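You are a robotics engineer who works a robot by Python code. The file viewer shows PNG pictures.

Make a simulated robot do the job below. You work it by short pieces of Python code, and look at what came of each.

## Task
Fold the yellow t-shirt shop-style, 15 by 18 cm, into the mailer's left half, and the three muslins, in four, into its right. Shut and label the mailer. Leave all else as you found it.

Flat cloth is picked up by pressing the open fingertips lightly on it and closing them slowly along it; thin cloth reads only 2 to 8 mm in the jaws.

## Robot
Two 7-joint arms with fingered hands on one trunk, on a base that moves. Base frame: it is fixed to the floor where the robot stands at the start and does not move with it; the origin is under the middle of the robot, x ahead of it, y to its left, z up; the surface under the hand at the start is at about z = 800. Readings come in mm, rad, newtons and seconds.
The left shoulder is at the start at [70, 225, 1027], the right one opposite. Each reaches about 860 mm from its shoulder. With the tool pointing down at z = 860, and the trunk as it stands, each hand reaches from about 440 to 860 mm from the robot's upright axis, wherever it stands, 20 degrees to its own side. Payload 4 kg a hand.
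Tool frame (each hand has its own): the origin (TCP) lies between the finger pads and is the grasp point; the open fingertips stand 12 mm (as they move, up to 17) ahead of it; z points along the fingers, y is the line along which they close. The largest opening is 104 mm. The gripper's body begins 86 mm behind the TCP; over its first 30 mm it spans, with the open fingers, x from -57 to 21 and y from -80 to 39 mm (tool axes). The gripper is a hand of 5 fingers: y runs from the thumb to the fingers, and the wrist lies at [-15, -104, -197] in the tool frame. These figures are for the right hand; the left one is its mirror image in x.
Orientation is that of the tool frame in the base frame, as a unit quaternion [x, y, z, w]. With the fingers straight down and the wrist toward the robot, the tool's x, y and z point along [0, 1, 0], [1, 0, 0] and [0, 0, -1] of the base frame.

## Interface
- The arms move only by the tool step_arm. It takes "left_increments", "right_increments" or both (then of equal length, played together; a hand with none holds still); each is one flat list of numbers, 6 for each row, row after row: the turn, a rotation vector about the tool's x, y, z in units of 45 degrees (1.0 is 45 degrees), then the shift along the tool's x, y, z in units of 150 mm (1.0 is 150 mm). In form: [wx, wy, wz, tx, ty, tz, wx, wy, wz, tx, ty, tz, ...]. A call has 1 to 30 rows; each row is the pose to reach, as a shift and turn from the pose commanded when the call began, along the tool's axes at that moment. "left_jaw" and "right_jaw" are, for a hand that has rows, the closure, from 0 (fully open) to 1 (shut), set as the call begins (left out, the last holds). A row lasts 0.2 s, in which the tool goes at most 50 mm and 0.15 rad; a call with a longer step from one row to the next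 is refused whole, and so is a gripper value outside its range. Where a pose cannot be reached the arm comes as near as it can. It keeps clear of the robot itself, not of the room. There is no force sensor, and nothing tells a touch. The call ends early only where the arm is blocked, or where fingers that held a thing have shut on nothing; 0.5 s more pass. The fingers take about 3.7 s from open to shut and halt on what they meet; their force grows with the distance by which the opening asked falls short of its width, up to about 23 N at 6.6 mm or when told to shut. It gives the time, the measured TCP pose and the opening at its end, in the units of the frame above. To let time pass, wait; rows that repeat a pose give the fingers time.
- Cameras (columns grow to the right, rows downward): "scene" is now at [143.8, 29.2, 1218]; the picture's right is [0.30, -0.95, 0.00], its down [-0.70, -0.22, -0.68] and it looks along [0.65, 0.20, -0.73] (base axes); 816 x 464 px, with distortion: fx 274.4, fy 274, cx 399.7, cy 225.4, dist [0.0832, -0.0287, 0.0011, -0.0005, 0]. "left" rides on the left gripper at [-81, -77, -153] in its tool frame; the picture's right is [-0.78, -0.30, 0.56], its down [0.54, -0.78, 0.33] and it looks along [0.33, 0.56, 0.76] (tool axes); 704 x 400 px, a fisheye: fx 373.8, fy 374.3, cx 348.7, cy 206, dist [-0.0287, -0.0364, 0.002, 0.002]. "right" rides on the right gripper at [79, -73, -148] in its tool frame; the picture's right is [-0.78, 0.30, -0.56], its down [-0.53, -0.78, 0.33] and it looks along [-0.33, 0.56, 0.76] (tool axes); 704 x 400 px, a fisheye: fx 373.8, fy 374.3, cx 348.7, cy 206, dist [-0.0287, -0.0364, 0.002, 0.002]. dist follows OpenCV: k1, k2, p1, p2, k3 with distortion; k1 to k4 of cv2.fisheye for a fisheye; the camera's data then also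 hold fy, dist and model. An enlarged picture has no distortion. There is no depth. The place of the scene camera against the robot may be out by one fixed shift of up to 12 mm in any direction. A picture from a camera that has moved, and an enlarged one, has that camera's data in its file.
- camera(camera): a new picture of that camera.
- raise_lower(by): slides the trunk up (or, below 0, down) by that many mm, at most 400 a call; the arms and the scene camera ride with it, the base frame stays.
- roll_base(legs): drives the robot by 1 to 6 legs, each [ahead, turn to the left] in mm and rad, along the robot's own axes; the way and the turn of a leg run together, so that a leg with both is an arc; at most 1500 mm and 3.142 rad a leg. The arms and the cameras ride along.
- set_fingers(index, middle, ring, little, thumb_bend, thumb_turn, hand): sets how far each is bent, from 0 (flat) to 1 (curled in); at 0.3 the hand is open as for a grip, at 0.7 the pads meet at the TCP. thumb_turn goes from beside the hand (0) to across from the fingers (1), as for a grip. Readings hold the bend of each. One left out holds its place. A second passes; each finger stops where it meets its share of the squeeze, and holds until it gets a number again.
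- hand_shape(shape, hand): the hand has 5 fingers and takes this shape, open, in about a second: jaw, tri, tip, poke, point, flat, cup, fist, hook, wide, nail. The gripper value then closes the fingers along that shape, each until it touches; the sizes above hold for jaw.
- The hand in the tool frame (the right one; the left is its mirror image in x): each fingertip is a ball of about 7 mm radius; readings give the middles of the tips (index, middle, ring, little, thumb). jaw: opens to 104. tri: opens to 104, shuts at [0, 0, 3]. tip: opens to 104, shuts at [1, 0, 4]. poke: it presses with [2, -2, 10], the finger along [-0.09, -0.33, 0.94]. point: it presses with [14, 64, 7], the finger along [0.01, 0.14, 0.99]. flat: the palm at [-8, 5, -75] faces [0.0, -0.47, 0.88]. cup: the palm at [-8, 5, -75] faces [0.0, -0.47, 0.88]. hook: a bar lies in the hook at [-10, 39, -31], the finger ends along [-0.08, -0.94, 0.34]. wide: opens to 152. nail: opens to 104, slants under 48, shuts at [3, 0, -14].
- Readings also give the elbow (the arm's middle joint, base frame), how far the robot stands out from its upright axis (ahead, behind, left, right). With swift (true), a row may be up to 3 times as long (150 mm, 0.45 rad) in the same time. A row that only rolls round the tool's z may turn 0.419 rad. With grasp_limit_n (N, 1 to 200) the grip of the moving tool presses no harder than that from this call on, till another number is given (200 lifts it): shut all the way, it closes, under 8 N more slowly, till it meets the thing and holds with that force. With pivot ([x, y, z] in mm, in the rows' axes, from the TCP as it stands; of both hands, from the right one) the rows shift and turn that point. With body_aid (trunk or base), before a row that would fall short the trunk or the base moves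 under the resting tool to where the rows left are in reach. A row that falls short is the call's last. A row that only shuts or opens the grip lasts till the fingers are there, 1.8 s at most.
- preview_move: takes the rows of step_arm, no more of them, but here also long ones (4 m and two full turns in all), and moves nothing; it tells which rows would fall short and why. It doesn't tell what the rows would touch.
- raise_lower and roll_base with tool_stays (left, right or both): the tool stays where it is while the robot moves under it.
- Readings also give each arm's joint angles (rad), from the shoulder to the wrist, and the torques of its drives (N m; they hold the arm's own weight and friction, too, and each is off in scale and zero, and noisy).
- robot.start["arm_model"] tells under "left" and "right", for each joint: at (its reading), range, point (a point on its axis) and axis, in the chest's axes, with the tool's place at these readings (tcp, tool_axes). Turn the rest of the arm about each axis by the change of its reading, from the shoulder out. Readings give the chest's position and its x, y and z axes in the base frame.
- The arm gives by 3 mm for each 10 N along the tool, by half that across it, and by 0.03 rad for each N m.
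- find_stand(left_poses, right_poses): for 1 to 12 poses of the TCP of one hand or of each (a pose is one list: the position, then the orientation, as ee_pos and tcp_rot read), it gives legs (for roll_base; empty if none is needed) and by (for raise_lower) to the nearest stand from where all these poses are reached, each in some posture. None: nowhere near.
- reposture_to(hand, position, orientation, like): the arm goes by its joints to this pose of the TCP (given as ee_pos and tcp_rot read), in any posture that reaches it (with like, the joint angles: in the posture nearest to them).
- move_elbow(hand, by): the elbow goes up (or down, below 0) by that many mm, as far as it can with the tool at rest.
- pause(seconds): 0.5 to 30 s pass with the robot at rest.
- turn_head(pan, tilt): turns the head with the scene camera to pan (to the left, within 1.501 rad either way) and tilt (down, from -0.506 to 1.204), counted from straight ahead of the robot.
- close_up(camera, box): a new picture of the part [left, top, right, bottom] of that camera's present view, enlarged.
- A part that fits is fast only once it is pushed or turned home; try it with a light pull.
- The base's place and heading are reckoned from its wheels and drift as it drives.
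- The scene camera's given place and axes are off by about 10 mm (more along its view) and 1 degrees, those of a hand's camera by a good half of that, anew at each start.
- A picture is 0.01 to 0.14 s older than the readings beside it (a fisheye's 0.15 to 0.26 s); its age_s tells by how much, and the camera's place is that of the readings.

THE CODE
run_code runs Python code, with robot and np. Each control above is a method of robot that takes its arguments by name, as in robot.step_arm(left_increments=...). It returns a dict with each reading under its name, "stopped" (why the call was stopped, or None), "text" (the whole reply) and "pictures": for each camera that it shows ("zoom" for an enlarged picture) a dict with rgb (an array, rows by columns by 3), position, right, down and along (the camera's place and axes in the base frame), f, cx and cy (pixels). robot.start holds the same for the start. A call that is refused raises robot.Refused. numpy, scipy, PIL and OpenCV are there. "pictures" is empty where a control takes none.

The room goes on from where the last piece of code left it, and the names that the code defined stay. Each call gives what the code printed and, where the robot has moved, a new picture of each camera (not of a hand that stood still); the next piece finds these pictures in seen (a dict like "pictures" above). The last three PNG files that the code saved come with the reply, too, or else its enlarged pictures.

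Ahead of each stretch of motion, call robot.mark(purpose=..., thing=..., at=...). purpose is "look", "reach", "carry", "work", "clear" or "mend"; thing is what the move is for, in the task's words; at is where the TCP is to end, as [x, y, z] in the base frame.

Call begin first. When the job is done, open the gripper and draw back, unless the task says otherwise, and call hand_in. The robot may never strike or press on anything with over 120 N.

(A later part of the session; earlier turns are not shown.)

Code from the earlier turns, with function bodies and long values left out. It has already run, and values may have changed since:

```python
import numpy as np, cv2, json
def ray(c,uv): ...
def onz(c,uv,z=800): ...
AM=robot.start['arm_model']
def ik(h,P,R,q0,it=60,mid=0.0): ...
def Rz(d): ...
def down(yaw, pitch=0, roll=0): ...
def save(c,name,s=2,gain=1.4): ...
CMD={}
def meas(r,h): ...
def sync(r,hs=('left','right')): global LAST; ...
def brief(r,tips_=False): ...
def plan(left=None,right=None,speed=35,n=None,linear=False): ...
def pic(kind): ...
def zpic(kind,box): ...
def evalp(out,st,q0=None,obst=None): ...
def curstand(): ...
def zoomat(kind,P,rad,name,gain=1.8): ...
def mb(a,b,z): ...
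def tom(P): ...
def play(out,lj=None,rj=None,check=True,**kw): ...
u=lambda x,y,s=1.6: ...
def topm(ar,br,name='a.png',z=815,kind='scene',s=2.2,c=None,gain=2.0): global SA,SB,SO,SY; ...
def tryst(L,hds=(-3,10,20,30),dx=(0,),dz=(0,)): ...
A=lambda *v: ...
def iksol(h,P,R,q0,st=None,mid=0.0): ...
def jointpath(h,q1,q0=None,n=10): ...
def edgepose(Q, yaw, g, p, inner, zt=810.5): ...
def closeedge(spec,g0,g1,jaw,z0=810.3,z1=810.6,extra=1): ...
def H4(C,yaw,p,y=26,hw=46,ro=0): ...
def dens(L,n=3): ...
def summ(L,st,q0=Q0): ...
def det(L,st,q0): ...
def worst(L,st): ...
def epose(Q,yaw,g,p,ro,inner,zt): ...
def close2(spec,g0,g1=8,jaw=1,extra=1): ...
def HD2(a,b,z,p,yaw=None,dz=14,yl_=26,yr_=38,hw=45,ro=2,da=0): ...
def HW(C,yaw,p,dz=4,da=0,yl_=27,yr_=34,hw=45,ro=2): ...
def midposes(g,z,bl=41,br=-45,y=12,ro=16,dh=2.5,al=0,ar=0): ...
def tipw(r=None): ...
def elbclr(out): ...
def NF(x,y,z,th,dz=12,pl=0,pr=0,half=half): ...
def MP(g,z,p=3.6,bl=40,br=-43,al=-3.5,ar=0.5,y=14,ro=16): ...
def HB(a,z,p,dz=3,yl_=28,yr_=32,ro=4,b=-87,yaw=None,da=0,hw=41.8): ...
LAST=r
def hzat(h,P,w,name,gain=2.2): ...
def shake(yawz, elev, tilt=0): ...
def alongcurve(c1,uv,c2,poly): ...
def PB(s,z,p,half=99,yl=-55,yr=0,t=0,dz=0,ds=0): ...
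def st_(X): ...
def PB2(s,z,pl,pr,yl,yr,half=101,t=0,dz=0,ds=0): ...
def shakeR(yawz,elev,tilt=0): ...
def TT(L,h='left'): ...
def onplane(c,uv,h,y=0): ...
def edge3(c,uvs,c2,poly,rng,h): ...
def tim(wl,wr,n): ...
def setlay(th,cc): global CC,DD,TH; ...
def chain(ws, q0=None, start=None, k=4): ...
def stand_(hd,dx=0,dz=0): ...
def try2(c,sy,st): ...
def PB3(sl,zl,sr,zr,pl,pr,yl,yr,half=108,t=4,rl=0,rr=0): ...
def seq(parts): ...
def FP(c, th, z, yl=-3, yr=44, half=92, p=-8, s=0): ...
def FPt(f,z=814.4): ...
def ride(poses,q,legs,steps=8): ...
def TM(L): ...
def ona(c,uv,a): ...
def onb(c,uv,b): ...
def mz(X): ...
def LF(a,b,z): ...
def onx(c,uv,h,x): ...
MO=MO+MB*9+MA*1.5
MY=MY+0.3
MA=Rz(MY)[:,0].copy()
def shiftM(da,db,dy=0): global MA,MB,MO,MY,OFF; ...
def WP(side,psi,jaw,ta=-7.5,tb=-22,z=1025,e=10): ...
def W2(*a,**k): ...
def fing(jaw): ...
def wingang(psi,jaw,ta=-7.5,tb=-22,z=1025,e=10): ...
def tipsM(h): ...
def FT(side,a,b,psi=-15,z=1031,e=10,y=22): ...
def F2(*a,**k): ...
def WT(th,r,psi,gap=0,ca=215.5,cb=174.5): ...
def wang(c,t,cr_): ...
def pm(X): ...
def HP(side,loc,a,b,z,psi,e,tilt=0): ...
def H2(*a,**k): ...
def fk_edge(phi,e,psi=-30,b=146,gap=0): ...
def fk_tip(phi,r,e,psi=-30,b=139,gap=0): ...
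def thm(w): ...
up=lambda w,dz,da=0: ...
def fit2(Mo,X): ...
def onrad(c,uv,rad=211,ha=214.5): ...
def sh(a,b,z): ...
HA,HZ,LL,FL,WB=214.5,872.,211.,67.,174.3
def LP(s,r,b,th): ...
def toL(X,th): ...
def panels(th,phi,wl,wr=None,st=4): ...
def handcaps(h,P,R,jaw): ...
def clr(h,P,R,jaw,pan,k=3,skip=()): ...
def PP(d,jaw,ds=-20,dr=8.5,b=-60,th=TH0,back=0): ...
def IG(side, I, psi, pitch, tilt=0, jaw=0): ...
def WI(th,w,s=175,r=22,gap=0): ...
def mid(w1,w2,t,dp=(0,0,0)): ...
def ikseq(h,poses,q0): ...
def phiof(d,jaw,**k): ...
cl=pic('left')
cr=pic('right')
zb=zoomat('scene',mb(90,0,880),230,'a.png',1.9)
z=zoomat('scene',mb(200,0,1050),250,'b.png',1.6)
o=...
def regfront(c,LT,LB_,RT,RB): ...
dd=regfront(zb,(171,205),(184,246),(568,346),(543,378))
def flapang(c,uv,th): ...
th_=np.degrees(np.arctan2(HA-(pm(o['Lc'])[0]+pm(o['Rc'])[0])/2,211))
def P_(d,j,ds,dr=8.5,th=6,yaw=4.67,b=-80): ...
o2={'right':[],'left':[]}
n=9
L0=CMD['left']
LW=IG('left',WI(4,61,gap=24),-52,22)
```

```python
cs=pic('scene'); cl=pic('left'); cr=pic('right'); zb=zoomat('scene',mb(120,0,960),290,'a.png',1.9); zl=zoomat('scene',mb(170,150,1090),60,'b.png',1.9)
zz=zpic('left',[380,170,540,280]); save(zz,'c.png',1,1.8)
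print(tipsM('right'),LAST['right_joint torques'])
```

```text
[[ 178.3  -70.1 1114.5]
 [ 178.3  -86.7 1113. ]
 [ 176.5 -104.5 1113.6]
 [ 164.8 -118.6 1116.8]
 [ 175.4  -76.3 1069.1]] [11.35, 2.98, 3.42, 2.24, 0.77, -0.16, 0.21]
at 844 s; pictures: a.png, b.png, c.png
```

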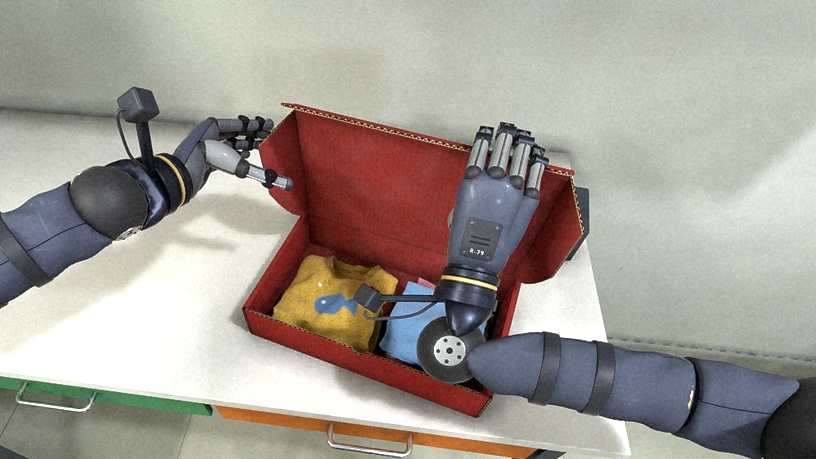

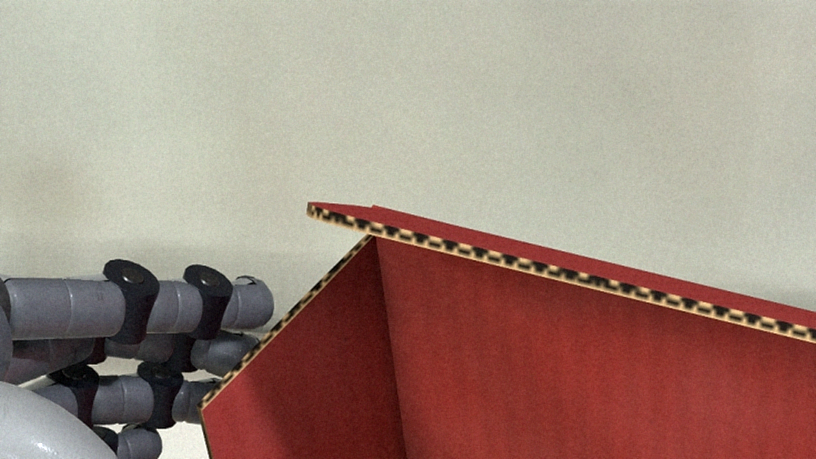

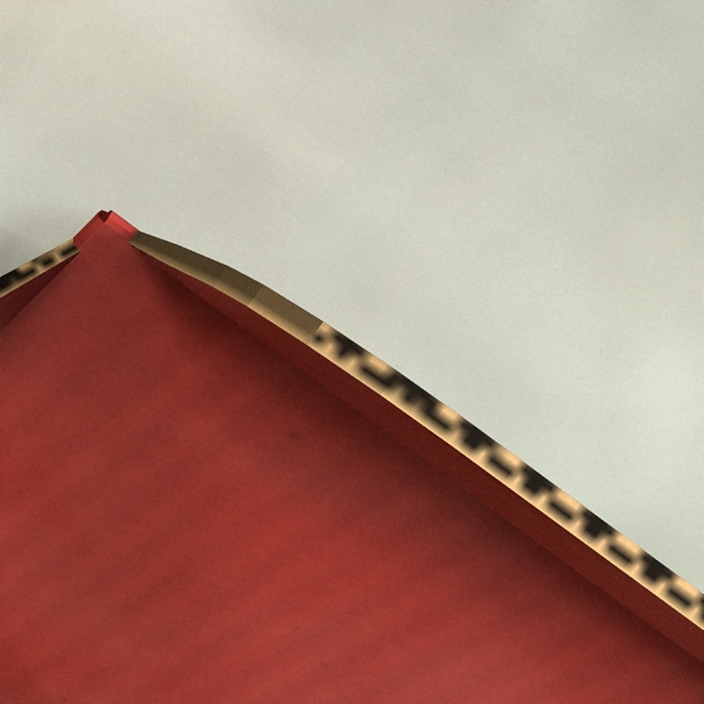

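```python
o=TM([('Lc',[(zz,(104,214)),(zl,(374,207))]),('Rc',[(cr,(450,347)),(zb,(574,171))])])
print(onrad(zz,(104,214),212),onrad(cr,(450,347),212),onrad(cr,(22,85),212))
print(regfront(zb,(243,308),(250,334),(493,400),(478,418)))
th_=np.degrees(np.arctan2(HA-(pm(o['Lc'])[0]+pm(o['Rc'])[0])/2,211)); print('lean',th_)
print(flapang(zl,(600,278),th_),flapang(zz,(500,455),th_),flapang(cr,(300,137),th_))
print(clr('right',*meas(LAST,'right'),.72,panels(th_,58,61),8)); P,R=meas(LAST,'right'); print(np.degrees(np.arcsin(-R[2,2])))
```

```text
Lc mb [194.7 171.8] z 1081.9 xy [655. 314.] [0.9 0.9]
Rc mb [ 189.9 -172.5] z 1085.0 xy [603. -26.] [0.3 0.3]
[ 191.4  172.4 1082.7] [ 101.9  -96.7 1051.7] [  98.8   80.9 1049.7]
(np.float64(-0.6614746137608954), np.float64(0.1097097849947204), np.float64(-0.36698303956515393))
lean 6.006178909610445
[(np.float64(50.5), np.float64(83.0)), (np.float64(-132.9), np.float64(126.0))] [(np.float64(51.8), np.float64(141.0)), (np.float64(-118.4), np.float64(65.0))] [(np.float64(45.8), np.float64(-17.0)), (np.float64(19.2), np.float64(-19.0))]
[(2.0, 'lit-flap'), (2.4, 'lit1-flap'), (3.3, 'ind1-flap'), (3.3, 'mid1-flap'), (4.1, 'ring1-flap'), (5.2, 'ind2-flap'), (5.8, 'mid2-flap'), (5.8, 'ring2-flap')]
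2.4511004622714676
at 844 s; pictures: none, as the robot has not moved
```

```python
def FP(a,z,dip,b=-78):
    R=down(MY+4.67,90-dip); return (mb(a,b,z)-R@np.array([-2.5,22.3,3.9]),R)
print(pm(CMD['right'][0]+CMD['right'][1]@np.array([-2.5,22.3,3.9])))
o3=plan(right=[FP(183,1099,4),FP(193,1088,6),FP(199,1077,8)],n=9)
robot.mark(purpose='work',thing='mailer tuck flap',at=list(o3['right'][-1][0]))
play(o3,tips_=True)
cs=pic('scene'); cl=pic('left'); cr=pic('right'); zb=zoomat('scene',mb(120,0,960),290,'a.png',1.9); zl=zoomat('scene',mb(190,150,1070),60,'b.png',1.9)
zz=zpic('left',[350,160,530,330]); save(zz,'c.png',1,1.8)
print(tipsM('right'),LAST['right_joint torques'])
```

```text
[ 178.2  -78.8 1113.3]
t=847.6 stopped=None base=[11.3, 88.6, 0.161] chest z=1236.6
 left: [ 602.4  328.9 1043.3] err [-0.7  0.4  0.3] rot err 0.2 w=96.2 q=[ 0.8   0.94 -1.    1.86  0.46 -0.43  2.05] elbow=[155.0, 603.0, 1100.0]
    tips [[-7.1, 58.2, 2.9], [10.6, 58.8, 3.8], [27.9, 59.1, 0.0], [42.6, 57.0, -18.6], [-0.1, -58.9, 0.4]] bend [0.3, 0.3, 0.3, 0.32, 0.34, 0.97]
 right: [ 617.8   69.1 1060.8] err [-0.3  0.3  5.3] rot err 1.5 w=30.4 q=[ 0.84  0.54 -1.5   1.78 -1.21 -1.59  1.76] elbow=[357.0, -235.0, 1042.0]
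    tips [[6.7, 23.8, 4.9], [-10.2, 24.6, 4.1], [-26.5, 23.1, -0.5], [-46.4, 18.5, -12.1], [0.7, -23.4, 3.2]] bend [0.56, 0.56, 0.58, 0.61, 0.58, 1.0]
  >> right joints allow a turn about the tool's z of: [2.094, -5.061]
[[ 198.5  -68.6 1083.9]
 [ 199.3  -85.5 1084.7]
 [ 196.  -102.1 1083.7]
 [ 185.8 -123.  1080.4]
 [ 192.   -75.  1037.2]] [5.97, 2.45, 0.91, 0.27, 2.4, 0.13, 0.04]
at 853 s; pictures: scene, right, a.png, b.png, c.png
```

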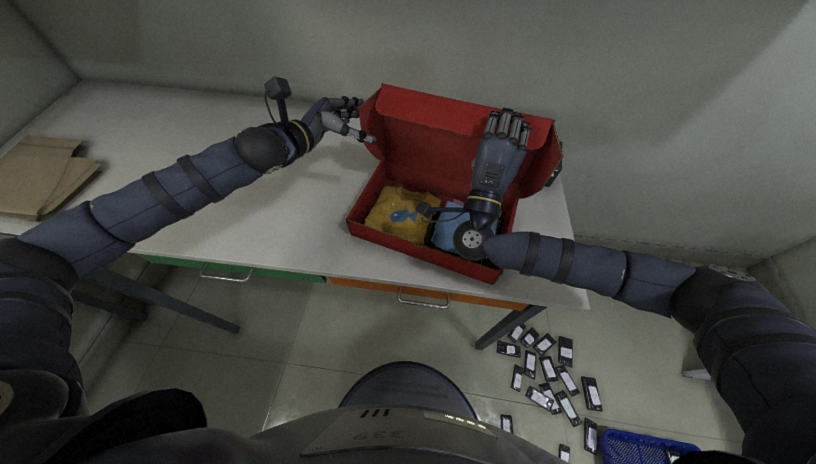

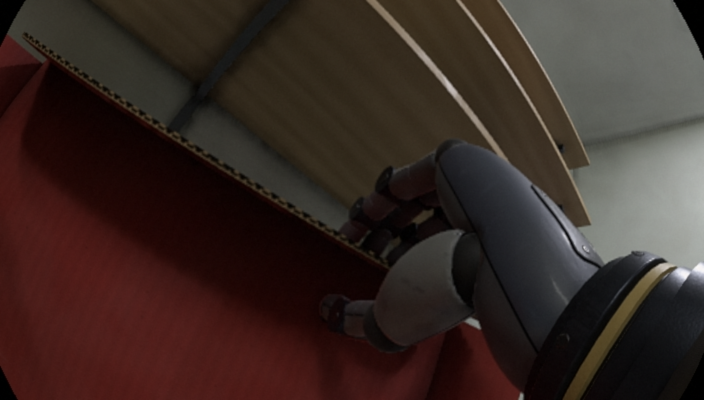

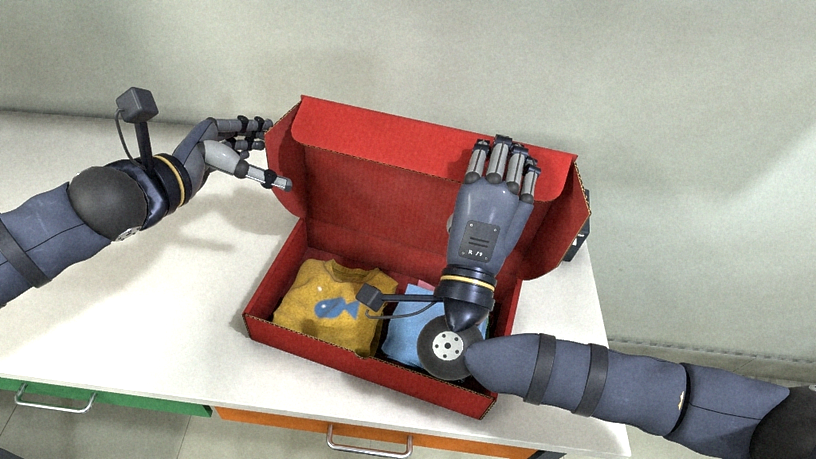

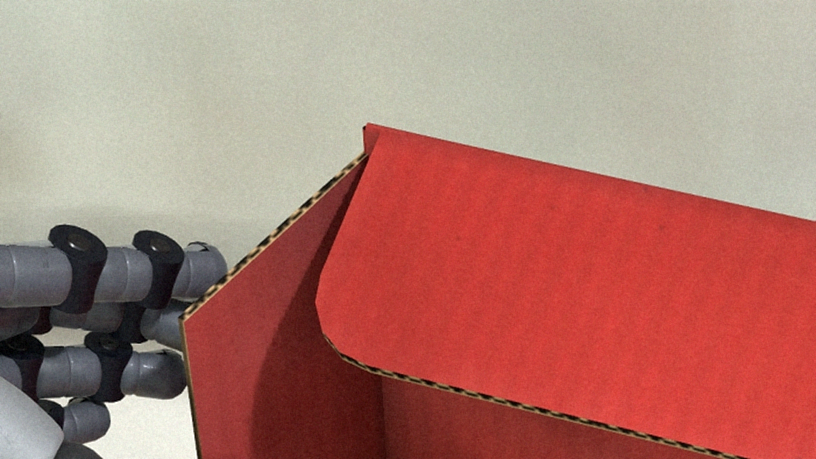

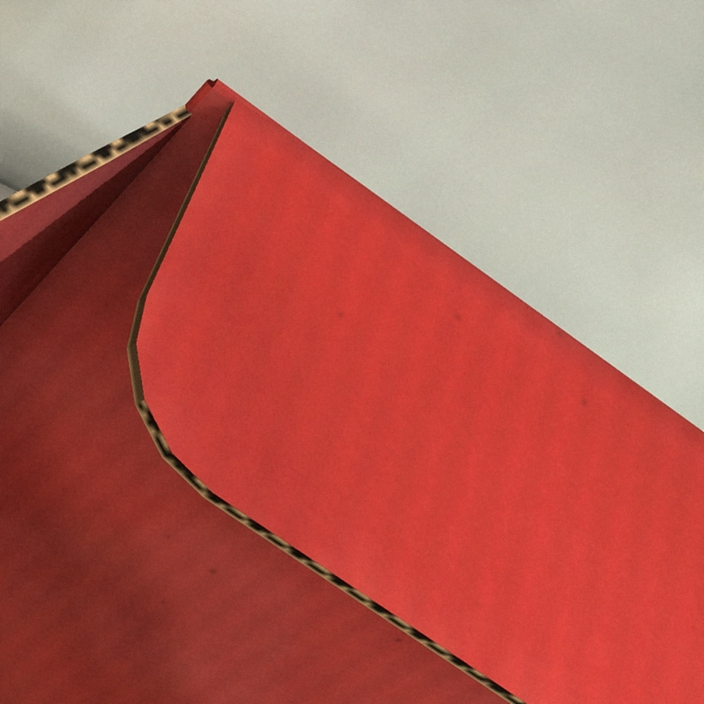

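```python
o=TM([('Lc',[(zz,(212,82)),(zl,(367,126))])])
print(onrad(zz,(212,82),212),onrad(zl,(367,126),212),onrad(zb,(576,156),212))
print(regfront(zb,(243,314),(250,338),(497,398),(481,420)))
th_=np.degrees(np.arctan2(HA-pm(o['Lc'])[0],211)); print('lean',th_)
print(flapang(zl,(600,422),th_),flapang(zz,(350,588),th_),flapang(cr,(200,156),th_))
zf=zoomat('scene',mb(0,170,840),60,'a.png',1.9)
```

```text
Lc mb [215.3 171.9] z 1083.1 xy [675. 311.] [0.5 0.5]
[ 212.3  172.4 1084. ] [ 214.8  171.6 1084.1] [ 219.1 -171.8 1084.1]
(np.float64(-2.256810843284365), np.float64(-4.005027542968065), np.float64(1.0911108101637268))
lean -0.21723414206110475
[(np.float64(108.1), np.float64(80.0)), (np.float64(174.5), np.float64(102.0))] [(np.float64(110.8), np.float64(118.0)), (np.float64(166.6), np.float64(83.0))] [(np.float64(110.5), np.float64(16.0)), (np.float64(-63.0), np.float64(37.0))]
at 855 s; pictures: a.png
```

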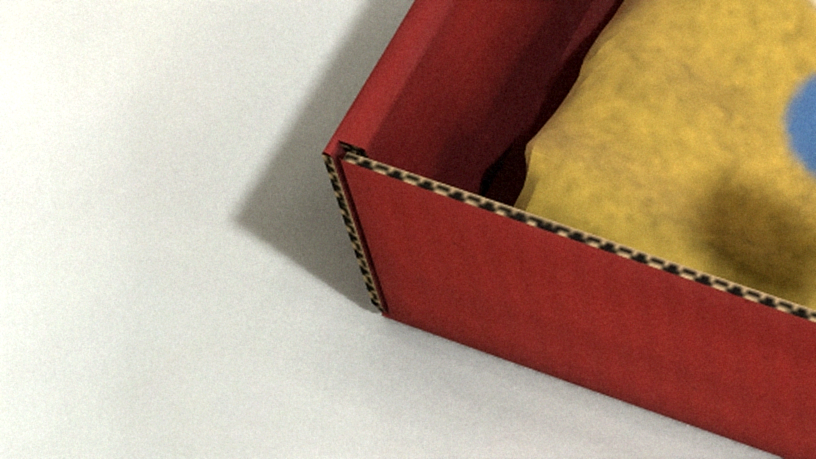

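```python
shiftM(-1.5,-2.5,0.9)
R0=CMD['right']; o4=plan(right=[(R0[0]+MA*1.5+[0,0,-5.5],R0[1])],n=3)
keep=CMD['right']; CMD['right']=o4['right'][-1]; R1=CMD['right']
RW=IG('right',WI(2,61,gap=12),-52,22); LW=IG('left',WI(2,61,gap=12),-52,22)
wr=[up(R1,18),up(R1,36,-8),mid(up(R1,36,-8),RW,.35,(-25,-8,12)),mid(up(R1,36,-8),RW,.7,(-18,-25,12)),RW]
L0=CMD['left']; wl=[mid(L0,LW,t) for t in (.02,.05,.35,.7,1)]
oa=plan(right=wr[:2],n=5); CMD['right']=oa['right'][-1]; ob=tim(wl[2:],wr[2:],15); CMD['right']=keep
o5={'left':[L0]*len(oa['right'])+ob['left'],'right':oa['right']+ob['right']}
for ph in (52,66):
    pan=panels(2,ph,61); print([clr('right',*w,max(0,.72-.054*(i+1)),pan,1)[0] for i,w in enumerate(o5['right'])][3:])
print(evalp(o5,curstand()))
```

```text
[(-7.8, 'ind1-flap'), (-4.1, 'ind1-flap'), (-3.3, 'lit-flap'), (-3.5, 'lit-flap'), (-5.8, 'lit-flap'), (-7.1, 'ring2-flap'), (-9.1, 'ring2-flap'), (-7.5, 'mid2-flap'), (-4.8, 'mid3-flap'), (1.9, 'ind3-flap'), (12.8, 'indtip-flap'), (18.7, 'midtip-wingR'), (13.9, 'midtip-wingR'), (9.7, 'indtip-wingR'), (10.8, 'indtip-wingR'), (11.8, 'indtip-wingR'), (12.1, 'indtip-wingR')]
[(5.4, 'lit1-flap'), (9.1, 'lit1-flap'), (10.0, 'lit1-flap'), (10.7, 'lit-flap'), (8.5, 'lit-flap'), (6.2, 'lit-flap'), (5.1, 'lit-flap'), (3.6, 'ring2-flap'), (6.0, 'mid3-flap'), (11.7, 'ind3-flap'), (15.7, 'indtip-flap'), (18.7, 'midtip-wingR'), (13.9, 'midtip-wingR'), (9.7, 'indtip-wingR'), (10.8, 'indtip-wingR'), (11.8, 'indtip-wingR'), (12.1, 'indtip-wingR')]
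({'left': [0, (0.65, 4), (8, 'fing-lid')], 'right': [0, (0.13, 4), (30, 'fing-lid')]}, (179, 'wrist-cam'), {'left': array([ 0.745,  0.889, -0.92 ,  1.861,  0.502, -0.478,  1.955]), 'right': array([ 0.126,  0.711, -0.442,  2.36 , -0.199, -1.164,  2.243])})
at 855 s; pictures: none, as the robot has not moved
```

```python
def G2(th,w,psi,pitch,tilt=0,s=175,r=22,gap=0): I=WI(th,w,s,r,gap); return IG('left',I,psi,pitch,tilt),IG('right',I,psi,pitch,tilt)
test=[G2(2,61,-52,22,gap=12),G2(2,97,-52,22),G2(25,97,-54,28),G2(45,97,-54,36,5),G2(64,97,-50,45,10),G2(64,99,-20,50,0),G2(77,97,-20,55,-3)]
for i,h in enumerate(('left','right')): print(h); ikseq(h,[w[i] for w in test],LAST[h+'_joint angles'] if h=='left' else [0.126,0.711,-0.442,2.36,-0.199,-1.164,2.243])
print(curstand(),tom(np.array([11.3,88.6,0])))
```

```text
left
    [ 0.8   0.91 -1.    1.86  0.45 -0.46  2.04] 0 0.0 elb [ 159.  598. 1095.]
    [ 0.73  0.89 -0.94  1.94  0.38 -0.53  2.07] 0 0.0 elb [ 154.  592. 1080.]
    [ 0.61  1.05 -0.93  2.13  0.35 -0.57  2.07] 0 0.0 elb [ 106.  617. 1098.]
    [ 0.59  1.14 -0.98  2.22  0.43 -0.67  2.03] 0 0.0 elb [  87.  628. 1115.]
    [ 0.58  1.1  -1.03  2.24  0.44 -0.87  2.02] 0 0.0 elb [  91.  623. 1104.]
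    [ 0.51  0.63 -1.07  2.23 -0.14 -1.68  2.26] 0 0.0 elb [ 153.  525. 1000.]
    [ 0.46  0.59 -1.11  2.15 -0.22 -1.68  2.22] 0 0.0 elb [144. 514. 986.]
right
    [ 0.12  0.7  -0.43  2.36 -0.2  -1.16  2.23] 0 0.0 elb [ 194. -315.  982.]
    [ 0.13  0.6  -0.48  2.38 -0.27 -1.22  2.18] 0 0.0 elb [ 194. -288.  964.]
    [-0.18  0.3  -0.33  2.49 -0.33 -1.19  1.77] 14 0.03 elb [  91. -217.  921.]
    [-0.3   0.21 -0.36  2.49 -0.35 -1.3   1.66] 41 0.09 elb [  46. -195.  922.]
    [-0.33  0.13 -0.41  2.49 -0.43 -1.42  1.63] 18 0.04 elb [  30. -167.  920.]
    [-0.18 -0.22 -0.62  2.18 -1.18 -1.66  1.87] 0 0.0 elb [ 58. -43. 920.]
    [-0.2  -0.2  -0.62  2.07 -1.18 -1.67  1.91] 0 0.0 elb [ 54. -50. 919.]
(7.6, 91.1, np.float64(9.31726275757583), 1236.6) [-412.495 -130.804]
at 855 s; pictures: none, as the robot has not moved
```

```python
def tryst(st,poses,q0s):
    Rc=Rz(st[2]); o=np.array([st[0],st[1],st[3]]); res=[]
    for i,h in enumerate(('left','right')):
        q=np.array(q0s[i]); m=(9,0); e=0; lim=np.array(AM[h]['range'])
        for w in poses:
            P,R=w[i]; q,ep,er,pts=ik(h,Rc.T@(P-o),Rc.T@R,q); mar=np.minimum(q-lim[:,0],lim[:,1]-q); m=min(m,(round(float(mar.min()),2),int(mar.argmin()+1))); e=max(e,round(ep+er*300))
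        res.append((e,m))
    return res
st=curstand(); q0s=[LAST['left_joint angles'],[0.3,0.8,-0.6,2.1,-0.1,-1.0,2.3]]
for back in (0,80,120,160):
    for turn in (0,-10):
        for dz in (0,80):
            hd=np.radians(st[2]+turn/2); s2=(st[0]-back*np.cos(hd),st[1]-back*np.sin(hd),st[2]+turn,st[3]+dz); print(back,turn,dz,tryst(s2,test,q0s))
```

```text
0 0 0 [(0, (0.27, 4)), (68, (0.02, 4))]
0 0 80 [(0, (0.44, 4)), (0, (0.13, 4))]
0 -10 0 [(0, (0.16, 4)), (0, (0.04, 4))]
0 -10 80 [(0, (0.34, 4)), (0, (0.22, 4))]
80 0 0 [(0, (0.46, 6)), (0, (0.15, 4))]
80 0 80 [(0, (0.66, 6)), (0, (0.31, 6))]
80 -10 0 [(0, (0.39, 4)), (0, (0.2, 6))]
80 -10 80 [(0, (0.57, 4)), (0, (0.31, 2))]
120 0 0 [(0, (0.54, 6)), (0, (0.21, 6))]
120 0 80 [(0, (0.72, 6)), (0, (0.33, 6))]
120 -10 0 [(0, (0.47, 6)), (0, (0.18, 6))]
120 -10 80 [(0, (0.66, 6)), (0, (0.3, 2))]
160 0 0 [(0, (0.62, 6)), (0, (0.2, 6))]
160 0 80 [(0, (0.78, 2)), (0, (0.36, 2))]
160 -10 0 [(0, (0.54, 6)), (0, (0.2, 6))]
160 -10 80 [(0, (0.72, 6)), (0, (0.28, 2))]
at 855 s; pictures: none, as the robot has not moved
```

```python
for dz in (110,140,170): print(dz,tryst((st[0],st[1],st[2],st[3]+dz),test,q0s))
keep=CMD['right']; CMD['right']=R1; U=up(R1,50,-8)
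wr=[up(R1,22),U,mid(U,RW,.3,(-28,-10,22)),mid(U,RW,.65,(-22,-30,24)),RW]
oa=plan(right=wr[:2],n=6); CMD['right']=oa['right'][-1]; ob=tim([mid(L0,LW,t) for t in (.3,.65,1)],wr[2:],15); CMD['right']=keep
o5={'left':[L0]*len(oa['right'])+ob['left'],'right':oa['right']+ob['right']}
for ph in (52,70):
    pan=panels(2,ph,61); print([clr('right',*w,max(0,.72-.054*(i+1)),pan,1)[0] for i,w in enumerate(o5['right'])][3:])
```

```text
110 [(0, (0.52, 4)), (0, (0.22, 4))]
140 [(0, (0.6, 4)), (0, (0.3, 2))]
170 [(0, (0.69, 4)), (0, (0.27, 2))]
[(-2.2, 'ind1-flap'), (7.1, 'ind1-flap'), (10.9, 'ind1-flap'), (12.9, 'lit-flap'), (14.8, 'lit-flap'), (14.8, 'lit-flap'), (14.1, 'ring2-flap'), (13.5, 'ring3-flap'), (13.6, 'ring3-flap'), (16.7, 'mid3-flap'), (20.1, 'indtip-flap'), (22.3, 'indtip-flap'), (23.1, 'indtip-flap'), (20.7, 'midtip-wingR'), (13.8, 'indtip-wingR'), (10.8, 'indtip-wingR'), (11.8, 'indtip-wingR'), (12.1, 'indtip-wingR')]
[(11.2, 'thtip-lid'), (14.8, 'thtip-lid'), (16.4, 'thtip-lid'), (20.2, 'thtip-lid'), (26.4, 'th0-flap'), (32.6, 'thtip-flap'), (32.3, 'lit-flap'), (31.6, 'lit-flap'), (30.1, 'ringtip-flap'), (31.1, 'ringtip-flap'), (31.2, 'midtip-flap'), (31.0, 'indtip-flap'), (27.6, 'indtip-flap'), (20.7, 'midtip-wingR'), (13.8, 'indtip-wingR'), (10.8, 'indtip-wingR'), (11.8, 'indtip-wingR'), (12.1, 'indtip-wingR')]
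at 855 s; pictures: none, as the robot has not moved
```

```python
play(o4,show=False); print(tipsM('right')[:2]); cr=pic('right'); zz=zpic('left',[350,160,530,330]); save(zz,'b.png',1,1.8)
robot.mark(purpose='clear',thing='mailer tuck flap',at=list(U[0]))
play(oa,rj=0)
cs=pic('scene'); cl=pic('left'); cr=pic('right'); zl=zoomat('scene',mb(190,150,1090),60,'a.png',1.9); z2=zpic('left',[350,130,570,300]); save(z2,'c.png',1,1.8)
```

```text
[[ 200.8  -71.8 1068.5]
 [ 193.   -88.9 1054.6]]
t=862.4 stopped=None base=[11.3, 88.6, 0.161] chest z=1236.3
 left: [ 604.3  328.5 1042.4] err [ 1.2  0.  -0.6] rot err 0.2 w=96.2 q=[ 0.8   0.94 -1.    1.86  0.46 -0.43  2.05] elbow=[155.0, 603.0, 1100.0]
 right: [ 613.6   68.5 1096.6] err [ 2.  -1.1 -3.4] rot err 0.4 w=95.9 q=[ 0.89  0.56 -1.48  1.9  -1.13 -1.59  1.65] elbow=[364.0, -241.0, 1056.0]
  >> right joints allow a turn about the tool's z of: [2.269, -5.061]
at 866 s; pictures: scene, right, b.png, a.png, c.png
```

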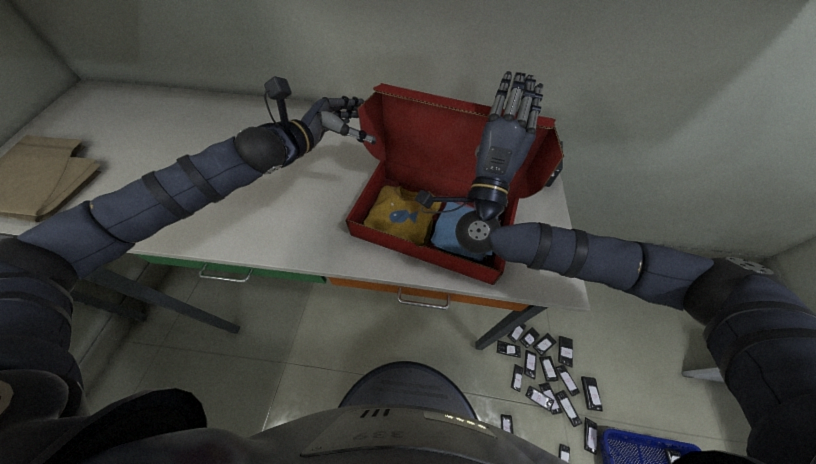

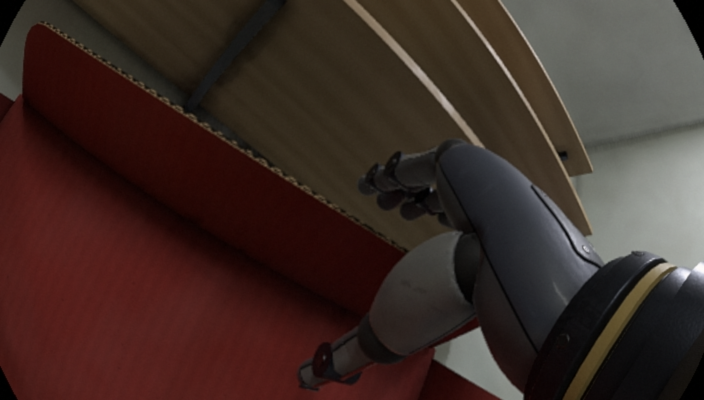

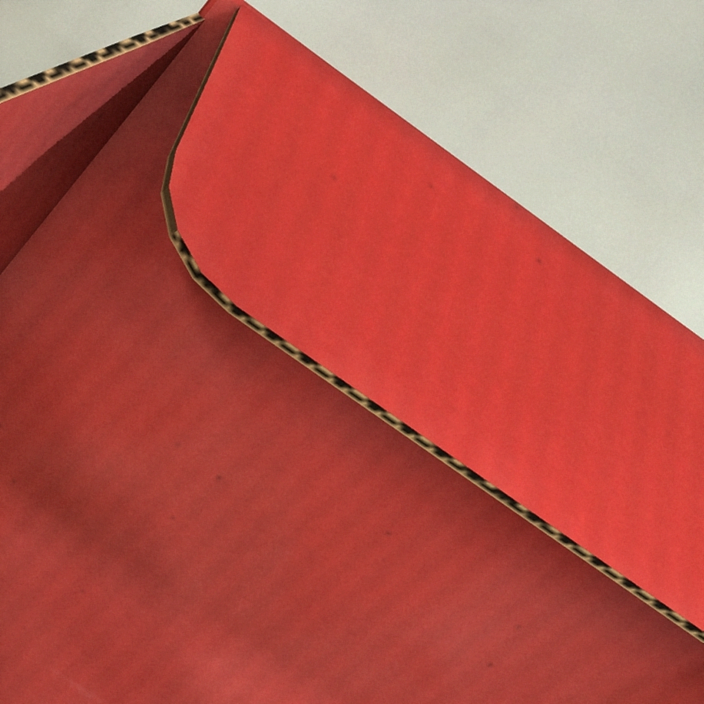

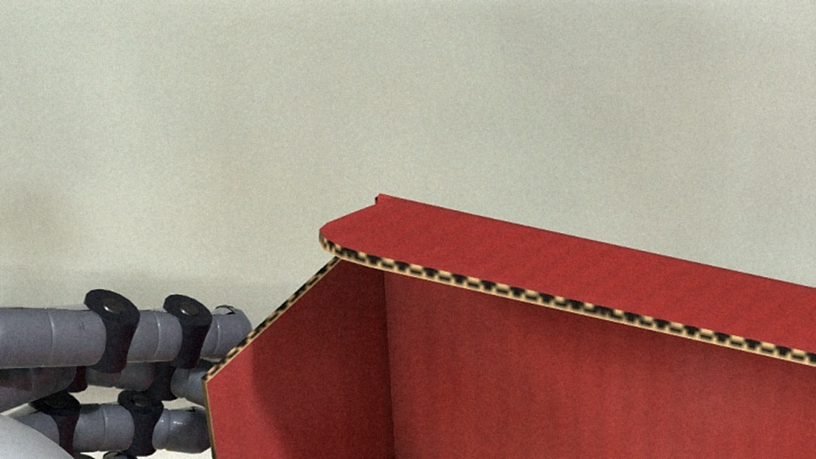

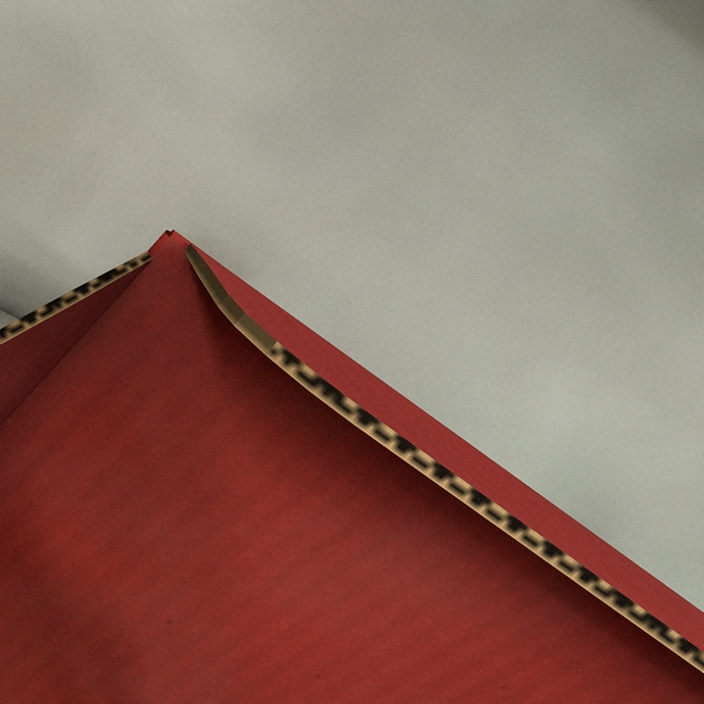

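```python
o=TM([('Lc',[(z2,(170,233)),(zl,(379,196))])])
zb=zoomat('scene',mb(90,0,880),230,'a.png',1.9)
print(onrad(z2,(170,233),212),onrad(zl,(379,196),212))
th_=np.degrees(np.arctan2(HA-pm(o['Lc'])[0],211)); print('lean',th_)
print(flapang(zl,(600,310),th_),flapang(z2,(480,500),th_),flapang(cr,(250,151),th_))
print(clr('right',*meas(LAST,'right'),0,panels(th_,66,61),4),LAST['right_joint torques'],LAST['right_fingertips'])
zc=zoomat('scene',mb(160,-90,1100),70,'b.png',1.9)
```

```text
Lc mb [219.  170.9] z 1083.1 xy [675. 311.] [0.7 0.7]
[ 215.7  171.5 1084. ] [ 218.9  170.8 1084. ]
lean -1.2217626906301928
[(np.float64(69.3), np.float64(82.0)), (np.float64(-136.7), np.float64(121.0))] [(np.float64(70.1), np.float64(119.0)), (np.float64(-124.3), np.float64(31.0))] [(np.float64(65.0), np.float64(-1.0)), (np.float64(-8.7), np.float64(1.0))]
[(25.8, 'mid1-flap'), (26.3, 'ind1-flap'), (26.3, 'lit1-flap'), (27.2, 'thtip-lid')] [15.5, 0.64, 5.89, 3.94, -0.79, -0.09, 0.07] [[5.6, 57.6, 2.3], [-11.2, 58.7, 3.9], [-27.0, 59.4, 0.5], [-43.0, 56.9, -18.6], [-0.5, -60.3, 1.4]]
at 870 s; pictures: a.png, b.png
```

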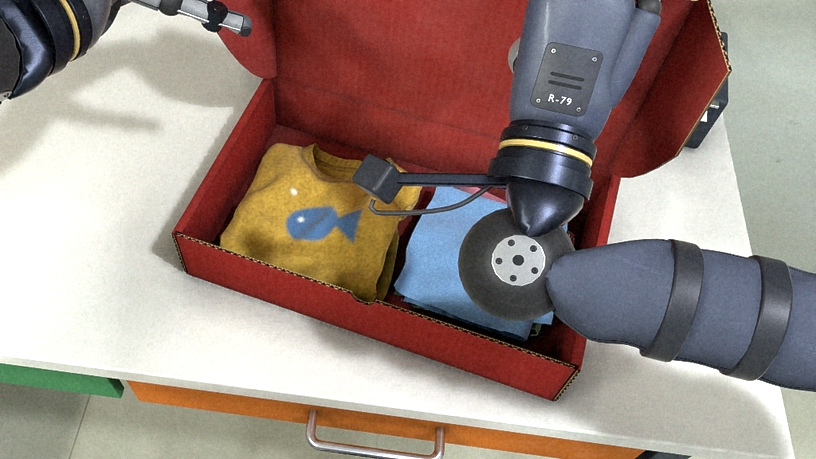

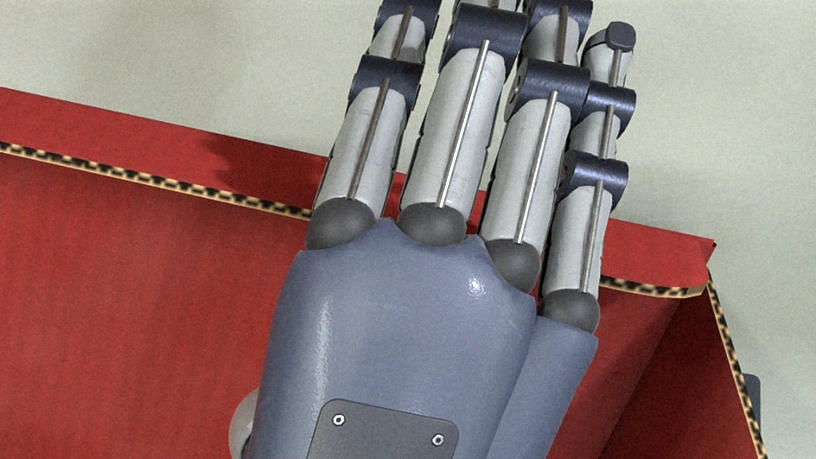

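```python
dd=regfront(zb,(173,233),(186,274),(581,367),(556,401)); print(dd); shiftM(*dd)
print(pm(o['Lc']),onrad(zc,(715,241),212))
th_=-1.0
RW=IG('right',WI(th_,61,gap=12),-52,22); LW=IG('left',WI(th_,61,gap=12),-52,22)
U=CMD['right']; L0=CMD['left']
ob=tim([mid(L0,LW,t) for t in (.3,.65,1)],[mid(U,RW,.3,(-28,-10,18)),mid(U,RW,.65,(-20,-30,20)),RW],15)
pan=panels(th_,69,61); print([clr('right',*w,0,pan,1)[0] for w in ob['right']]); print([clr('left',*w,0,pan,1)[0] for w in ob['left']][::4])
robot.mark(purpose='reach',thing='mailer lid wings',at=list(RW[0]))
play(ob)
r=robot.raise_lower(by=140,tool_stays='both'); sync(r); brief(r)
cs=pic('scene'); cl=pic('left'); cr=pic('right'); z=zoomat('scene',mb(160,0,980),290,'a.png',1.7); save(cl,'b.png',2,1.4); save(cr,'c.png',2,1.4)
```

```text
(np.float64(-0.6786279934178148), np.float64(-3.2223427665821305), np.float64(0.598652760992938))
[ 221.5  171.8 1083.1] [ 220.3 -173.3 1084. ]
[(32.4, 'thtip-lid'), (34.7, 'lit1-flap'), (33.7, 'lit-flap'), (31.0, 'ring2-flap'), (27.6, 'ring2-flap'), (24.1, 'ring3-flap'), (23.7, 'midtip-flap'), (25.3, 'midtip-flap'), (25.4, 'indtip-flap'), (24.2, 'indtip-flap'), (17.0, 'midtip-wingR'), (11.8, 'indtip-wingR'), (10.5, 'indtip-wingR'), (11.7, 'indtip-wingR'), (12.1, 'indtip-wingR')]
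[(15.9, 'indtip-wingL'), (14.7, 'indtip-wingL'), (13.5, 'indtip-wingL'), (12.3, 'indtip-wingL')]
t=874.3 stopped=None base=[11.2, 88.6, 0.161] chest z=1236.5
 left: [ 612.4  317.1 1042.1] err [ 0.5 -0.1 -0.7] rot err 0.2 w=96.2 q=[ 0.81  0.9  -1.    1.85  0.44 -0.47  2.05] elbow=[166.0, 595.0, 1093.0]
 right: [ 576.3  -23.7 1039.1] err [ 2.4 -1.5 -3.7] rot err 0.6 w=95.9 q=[ 0.53  1.04 -0.95  2.33 -0.2  -1.19  2.7 ] elbow=[260.0, -377.0, 1087.0]
  >> left joints allow a turn about the tool's z of: [6.283, -2.443] | right joints allow a turn about the tool's z of: [1.571, -3.142]
t=877.3 stopped=None base=[11.2, 88.6, 0.161] chest z=1374.8
 left: [ 612.8  317.2 1041.3] err [0. 0. 0.] rot err 0.0 w=96.2 q=[ 0.53  0.72 -0.91  1.57  0.18 -0.21  2.04] elbow=[148.0, 551.0, 1159.0]
 right: [ 575.9  -23.2 1037.8] err [0. 0. 0.] rot err 0.0 w=95.9 q=[ 0.34  0.92 -1.06  2.01 -0.61 -1.    2.96] elbow=[235.0, -355.0, 1175.0]
at 880 s; pictures: scene, right, left, a.png, b.png, c.png
```

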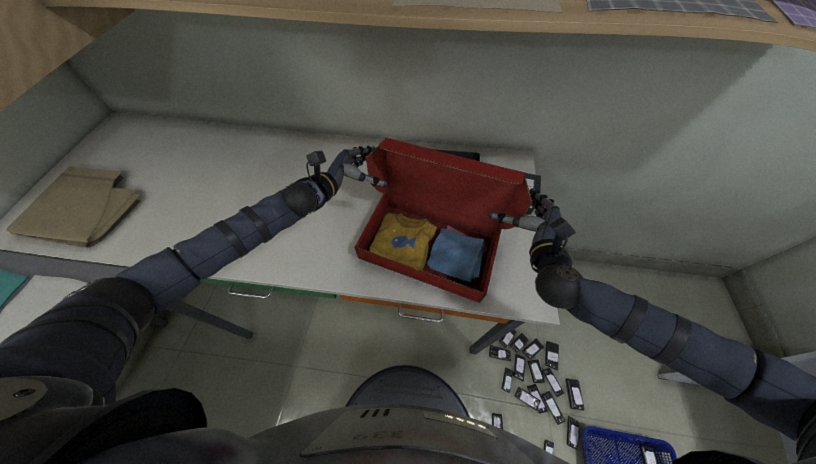

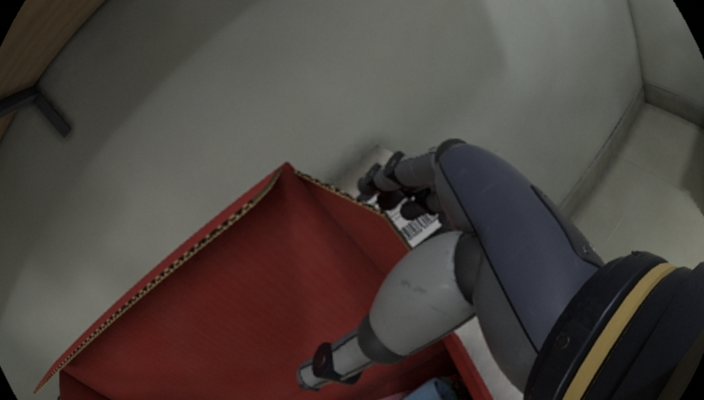

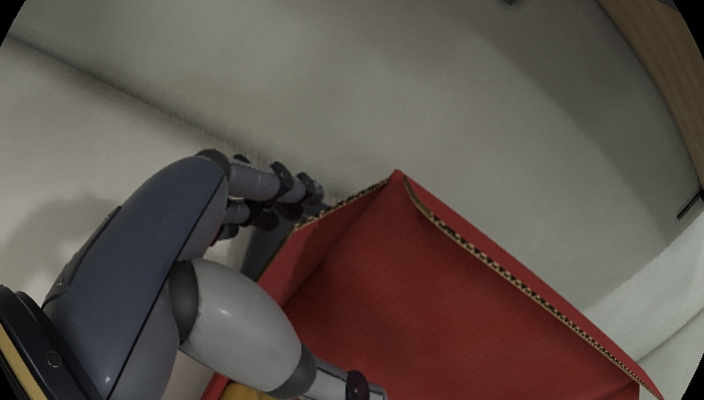

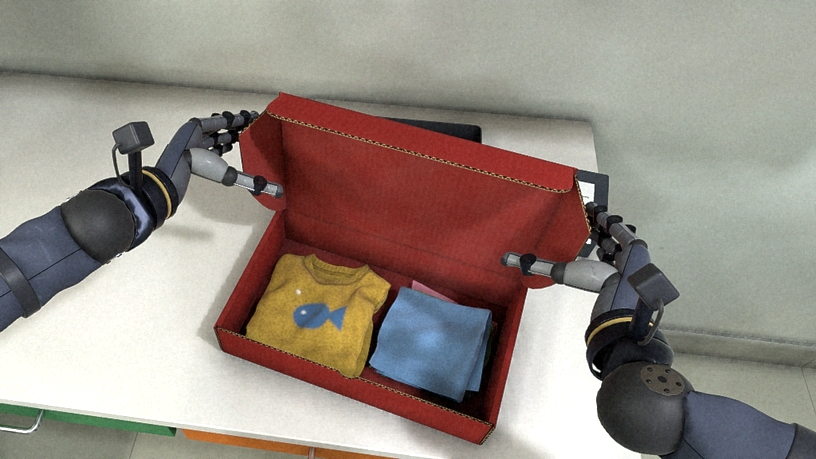

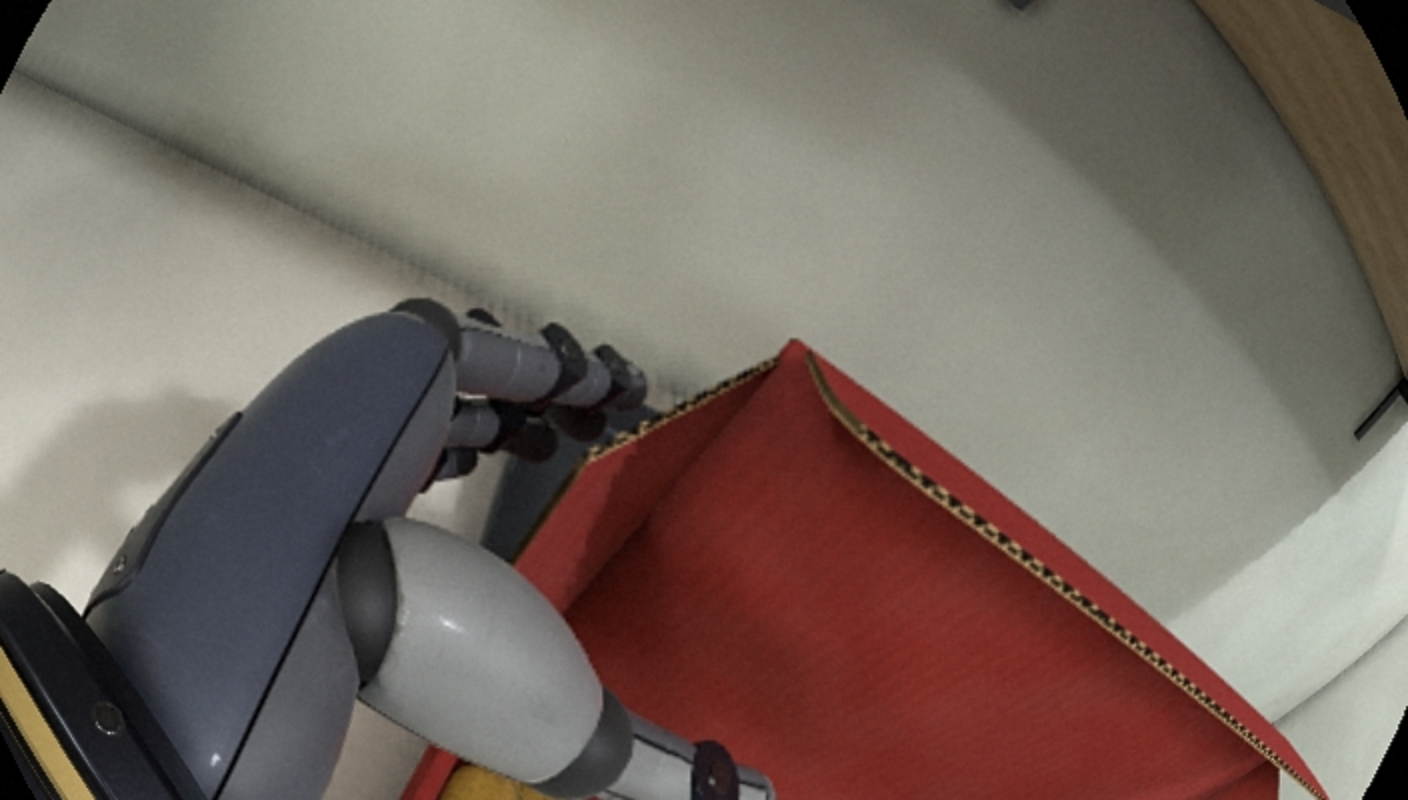

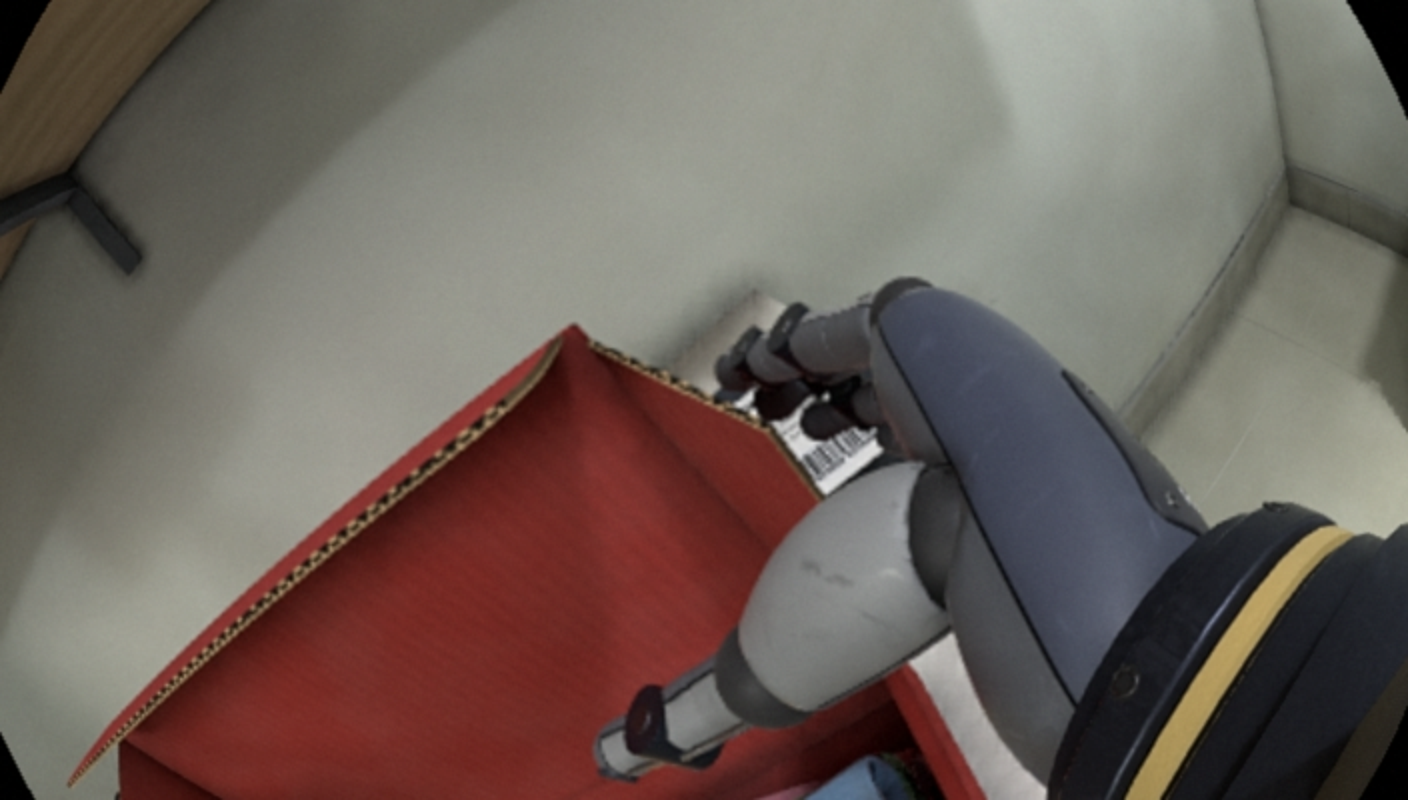

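```python
zL=zoomat('scene',mb(190,180,1060),45,'a.png',1.8); zR=zoomat('scene',mb(190,-180,1060),45,'b.png',1.8); zb=zoomat('scene',mb(30,0,850),200,'c.png',1.8)
print(tipsM('left')[[0,1,4]],tipsM('right')[[0,1,4]])
```

```text
[[ 208.5  202.3 1046.8]
 [ 205.4  207.2 1030.1]
 [ 112.9  134.5 1041.2]] [[ 208.6 -203.5 1041.7]
 [ 206.4 -207.9 1025.5]
 [ 113.4 -133.7 1037.2]]
at 886 s; pictures: a.png, b.png, c.png
```

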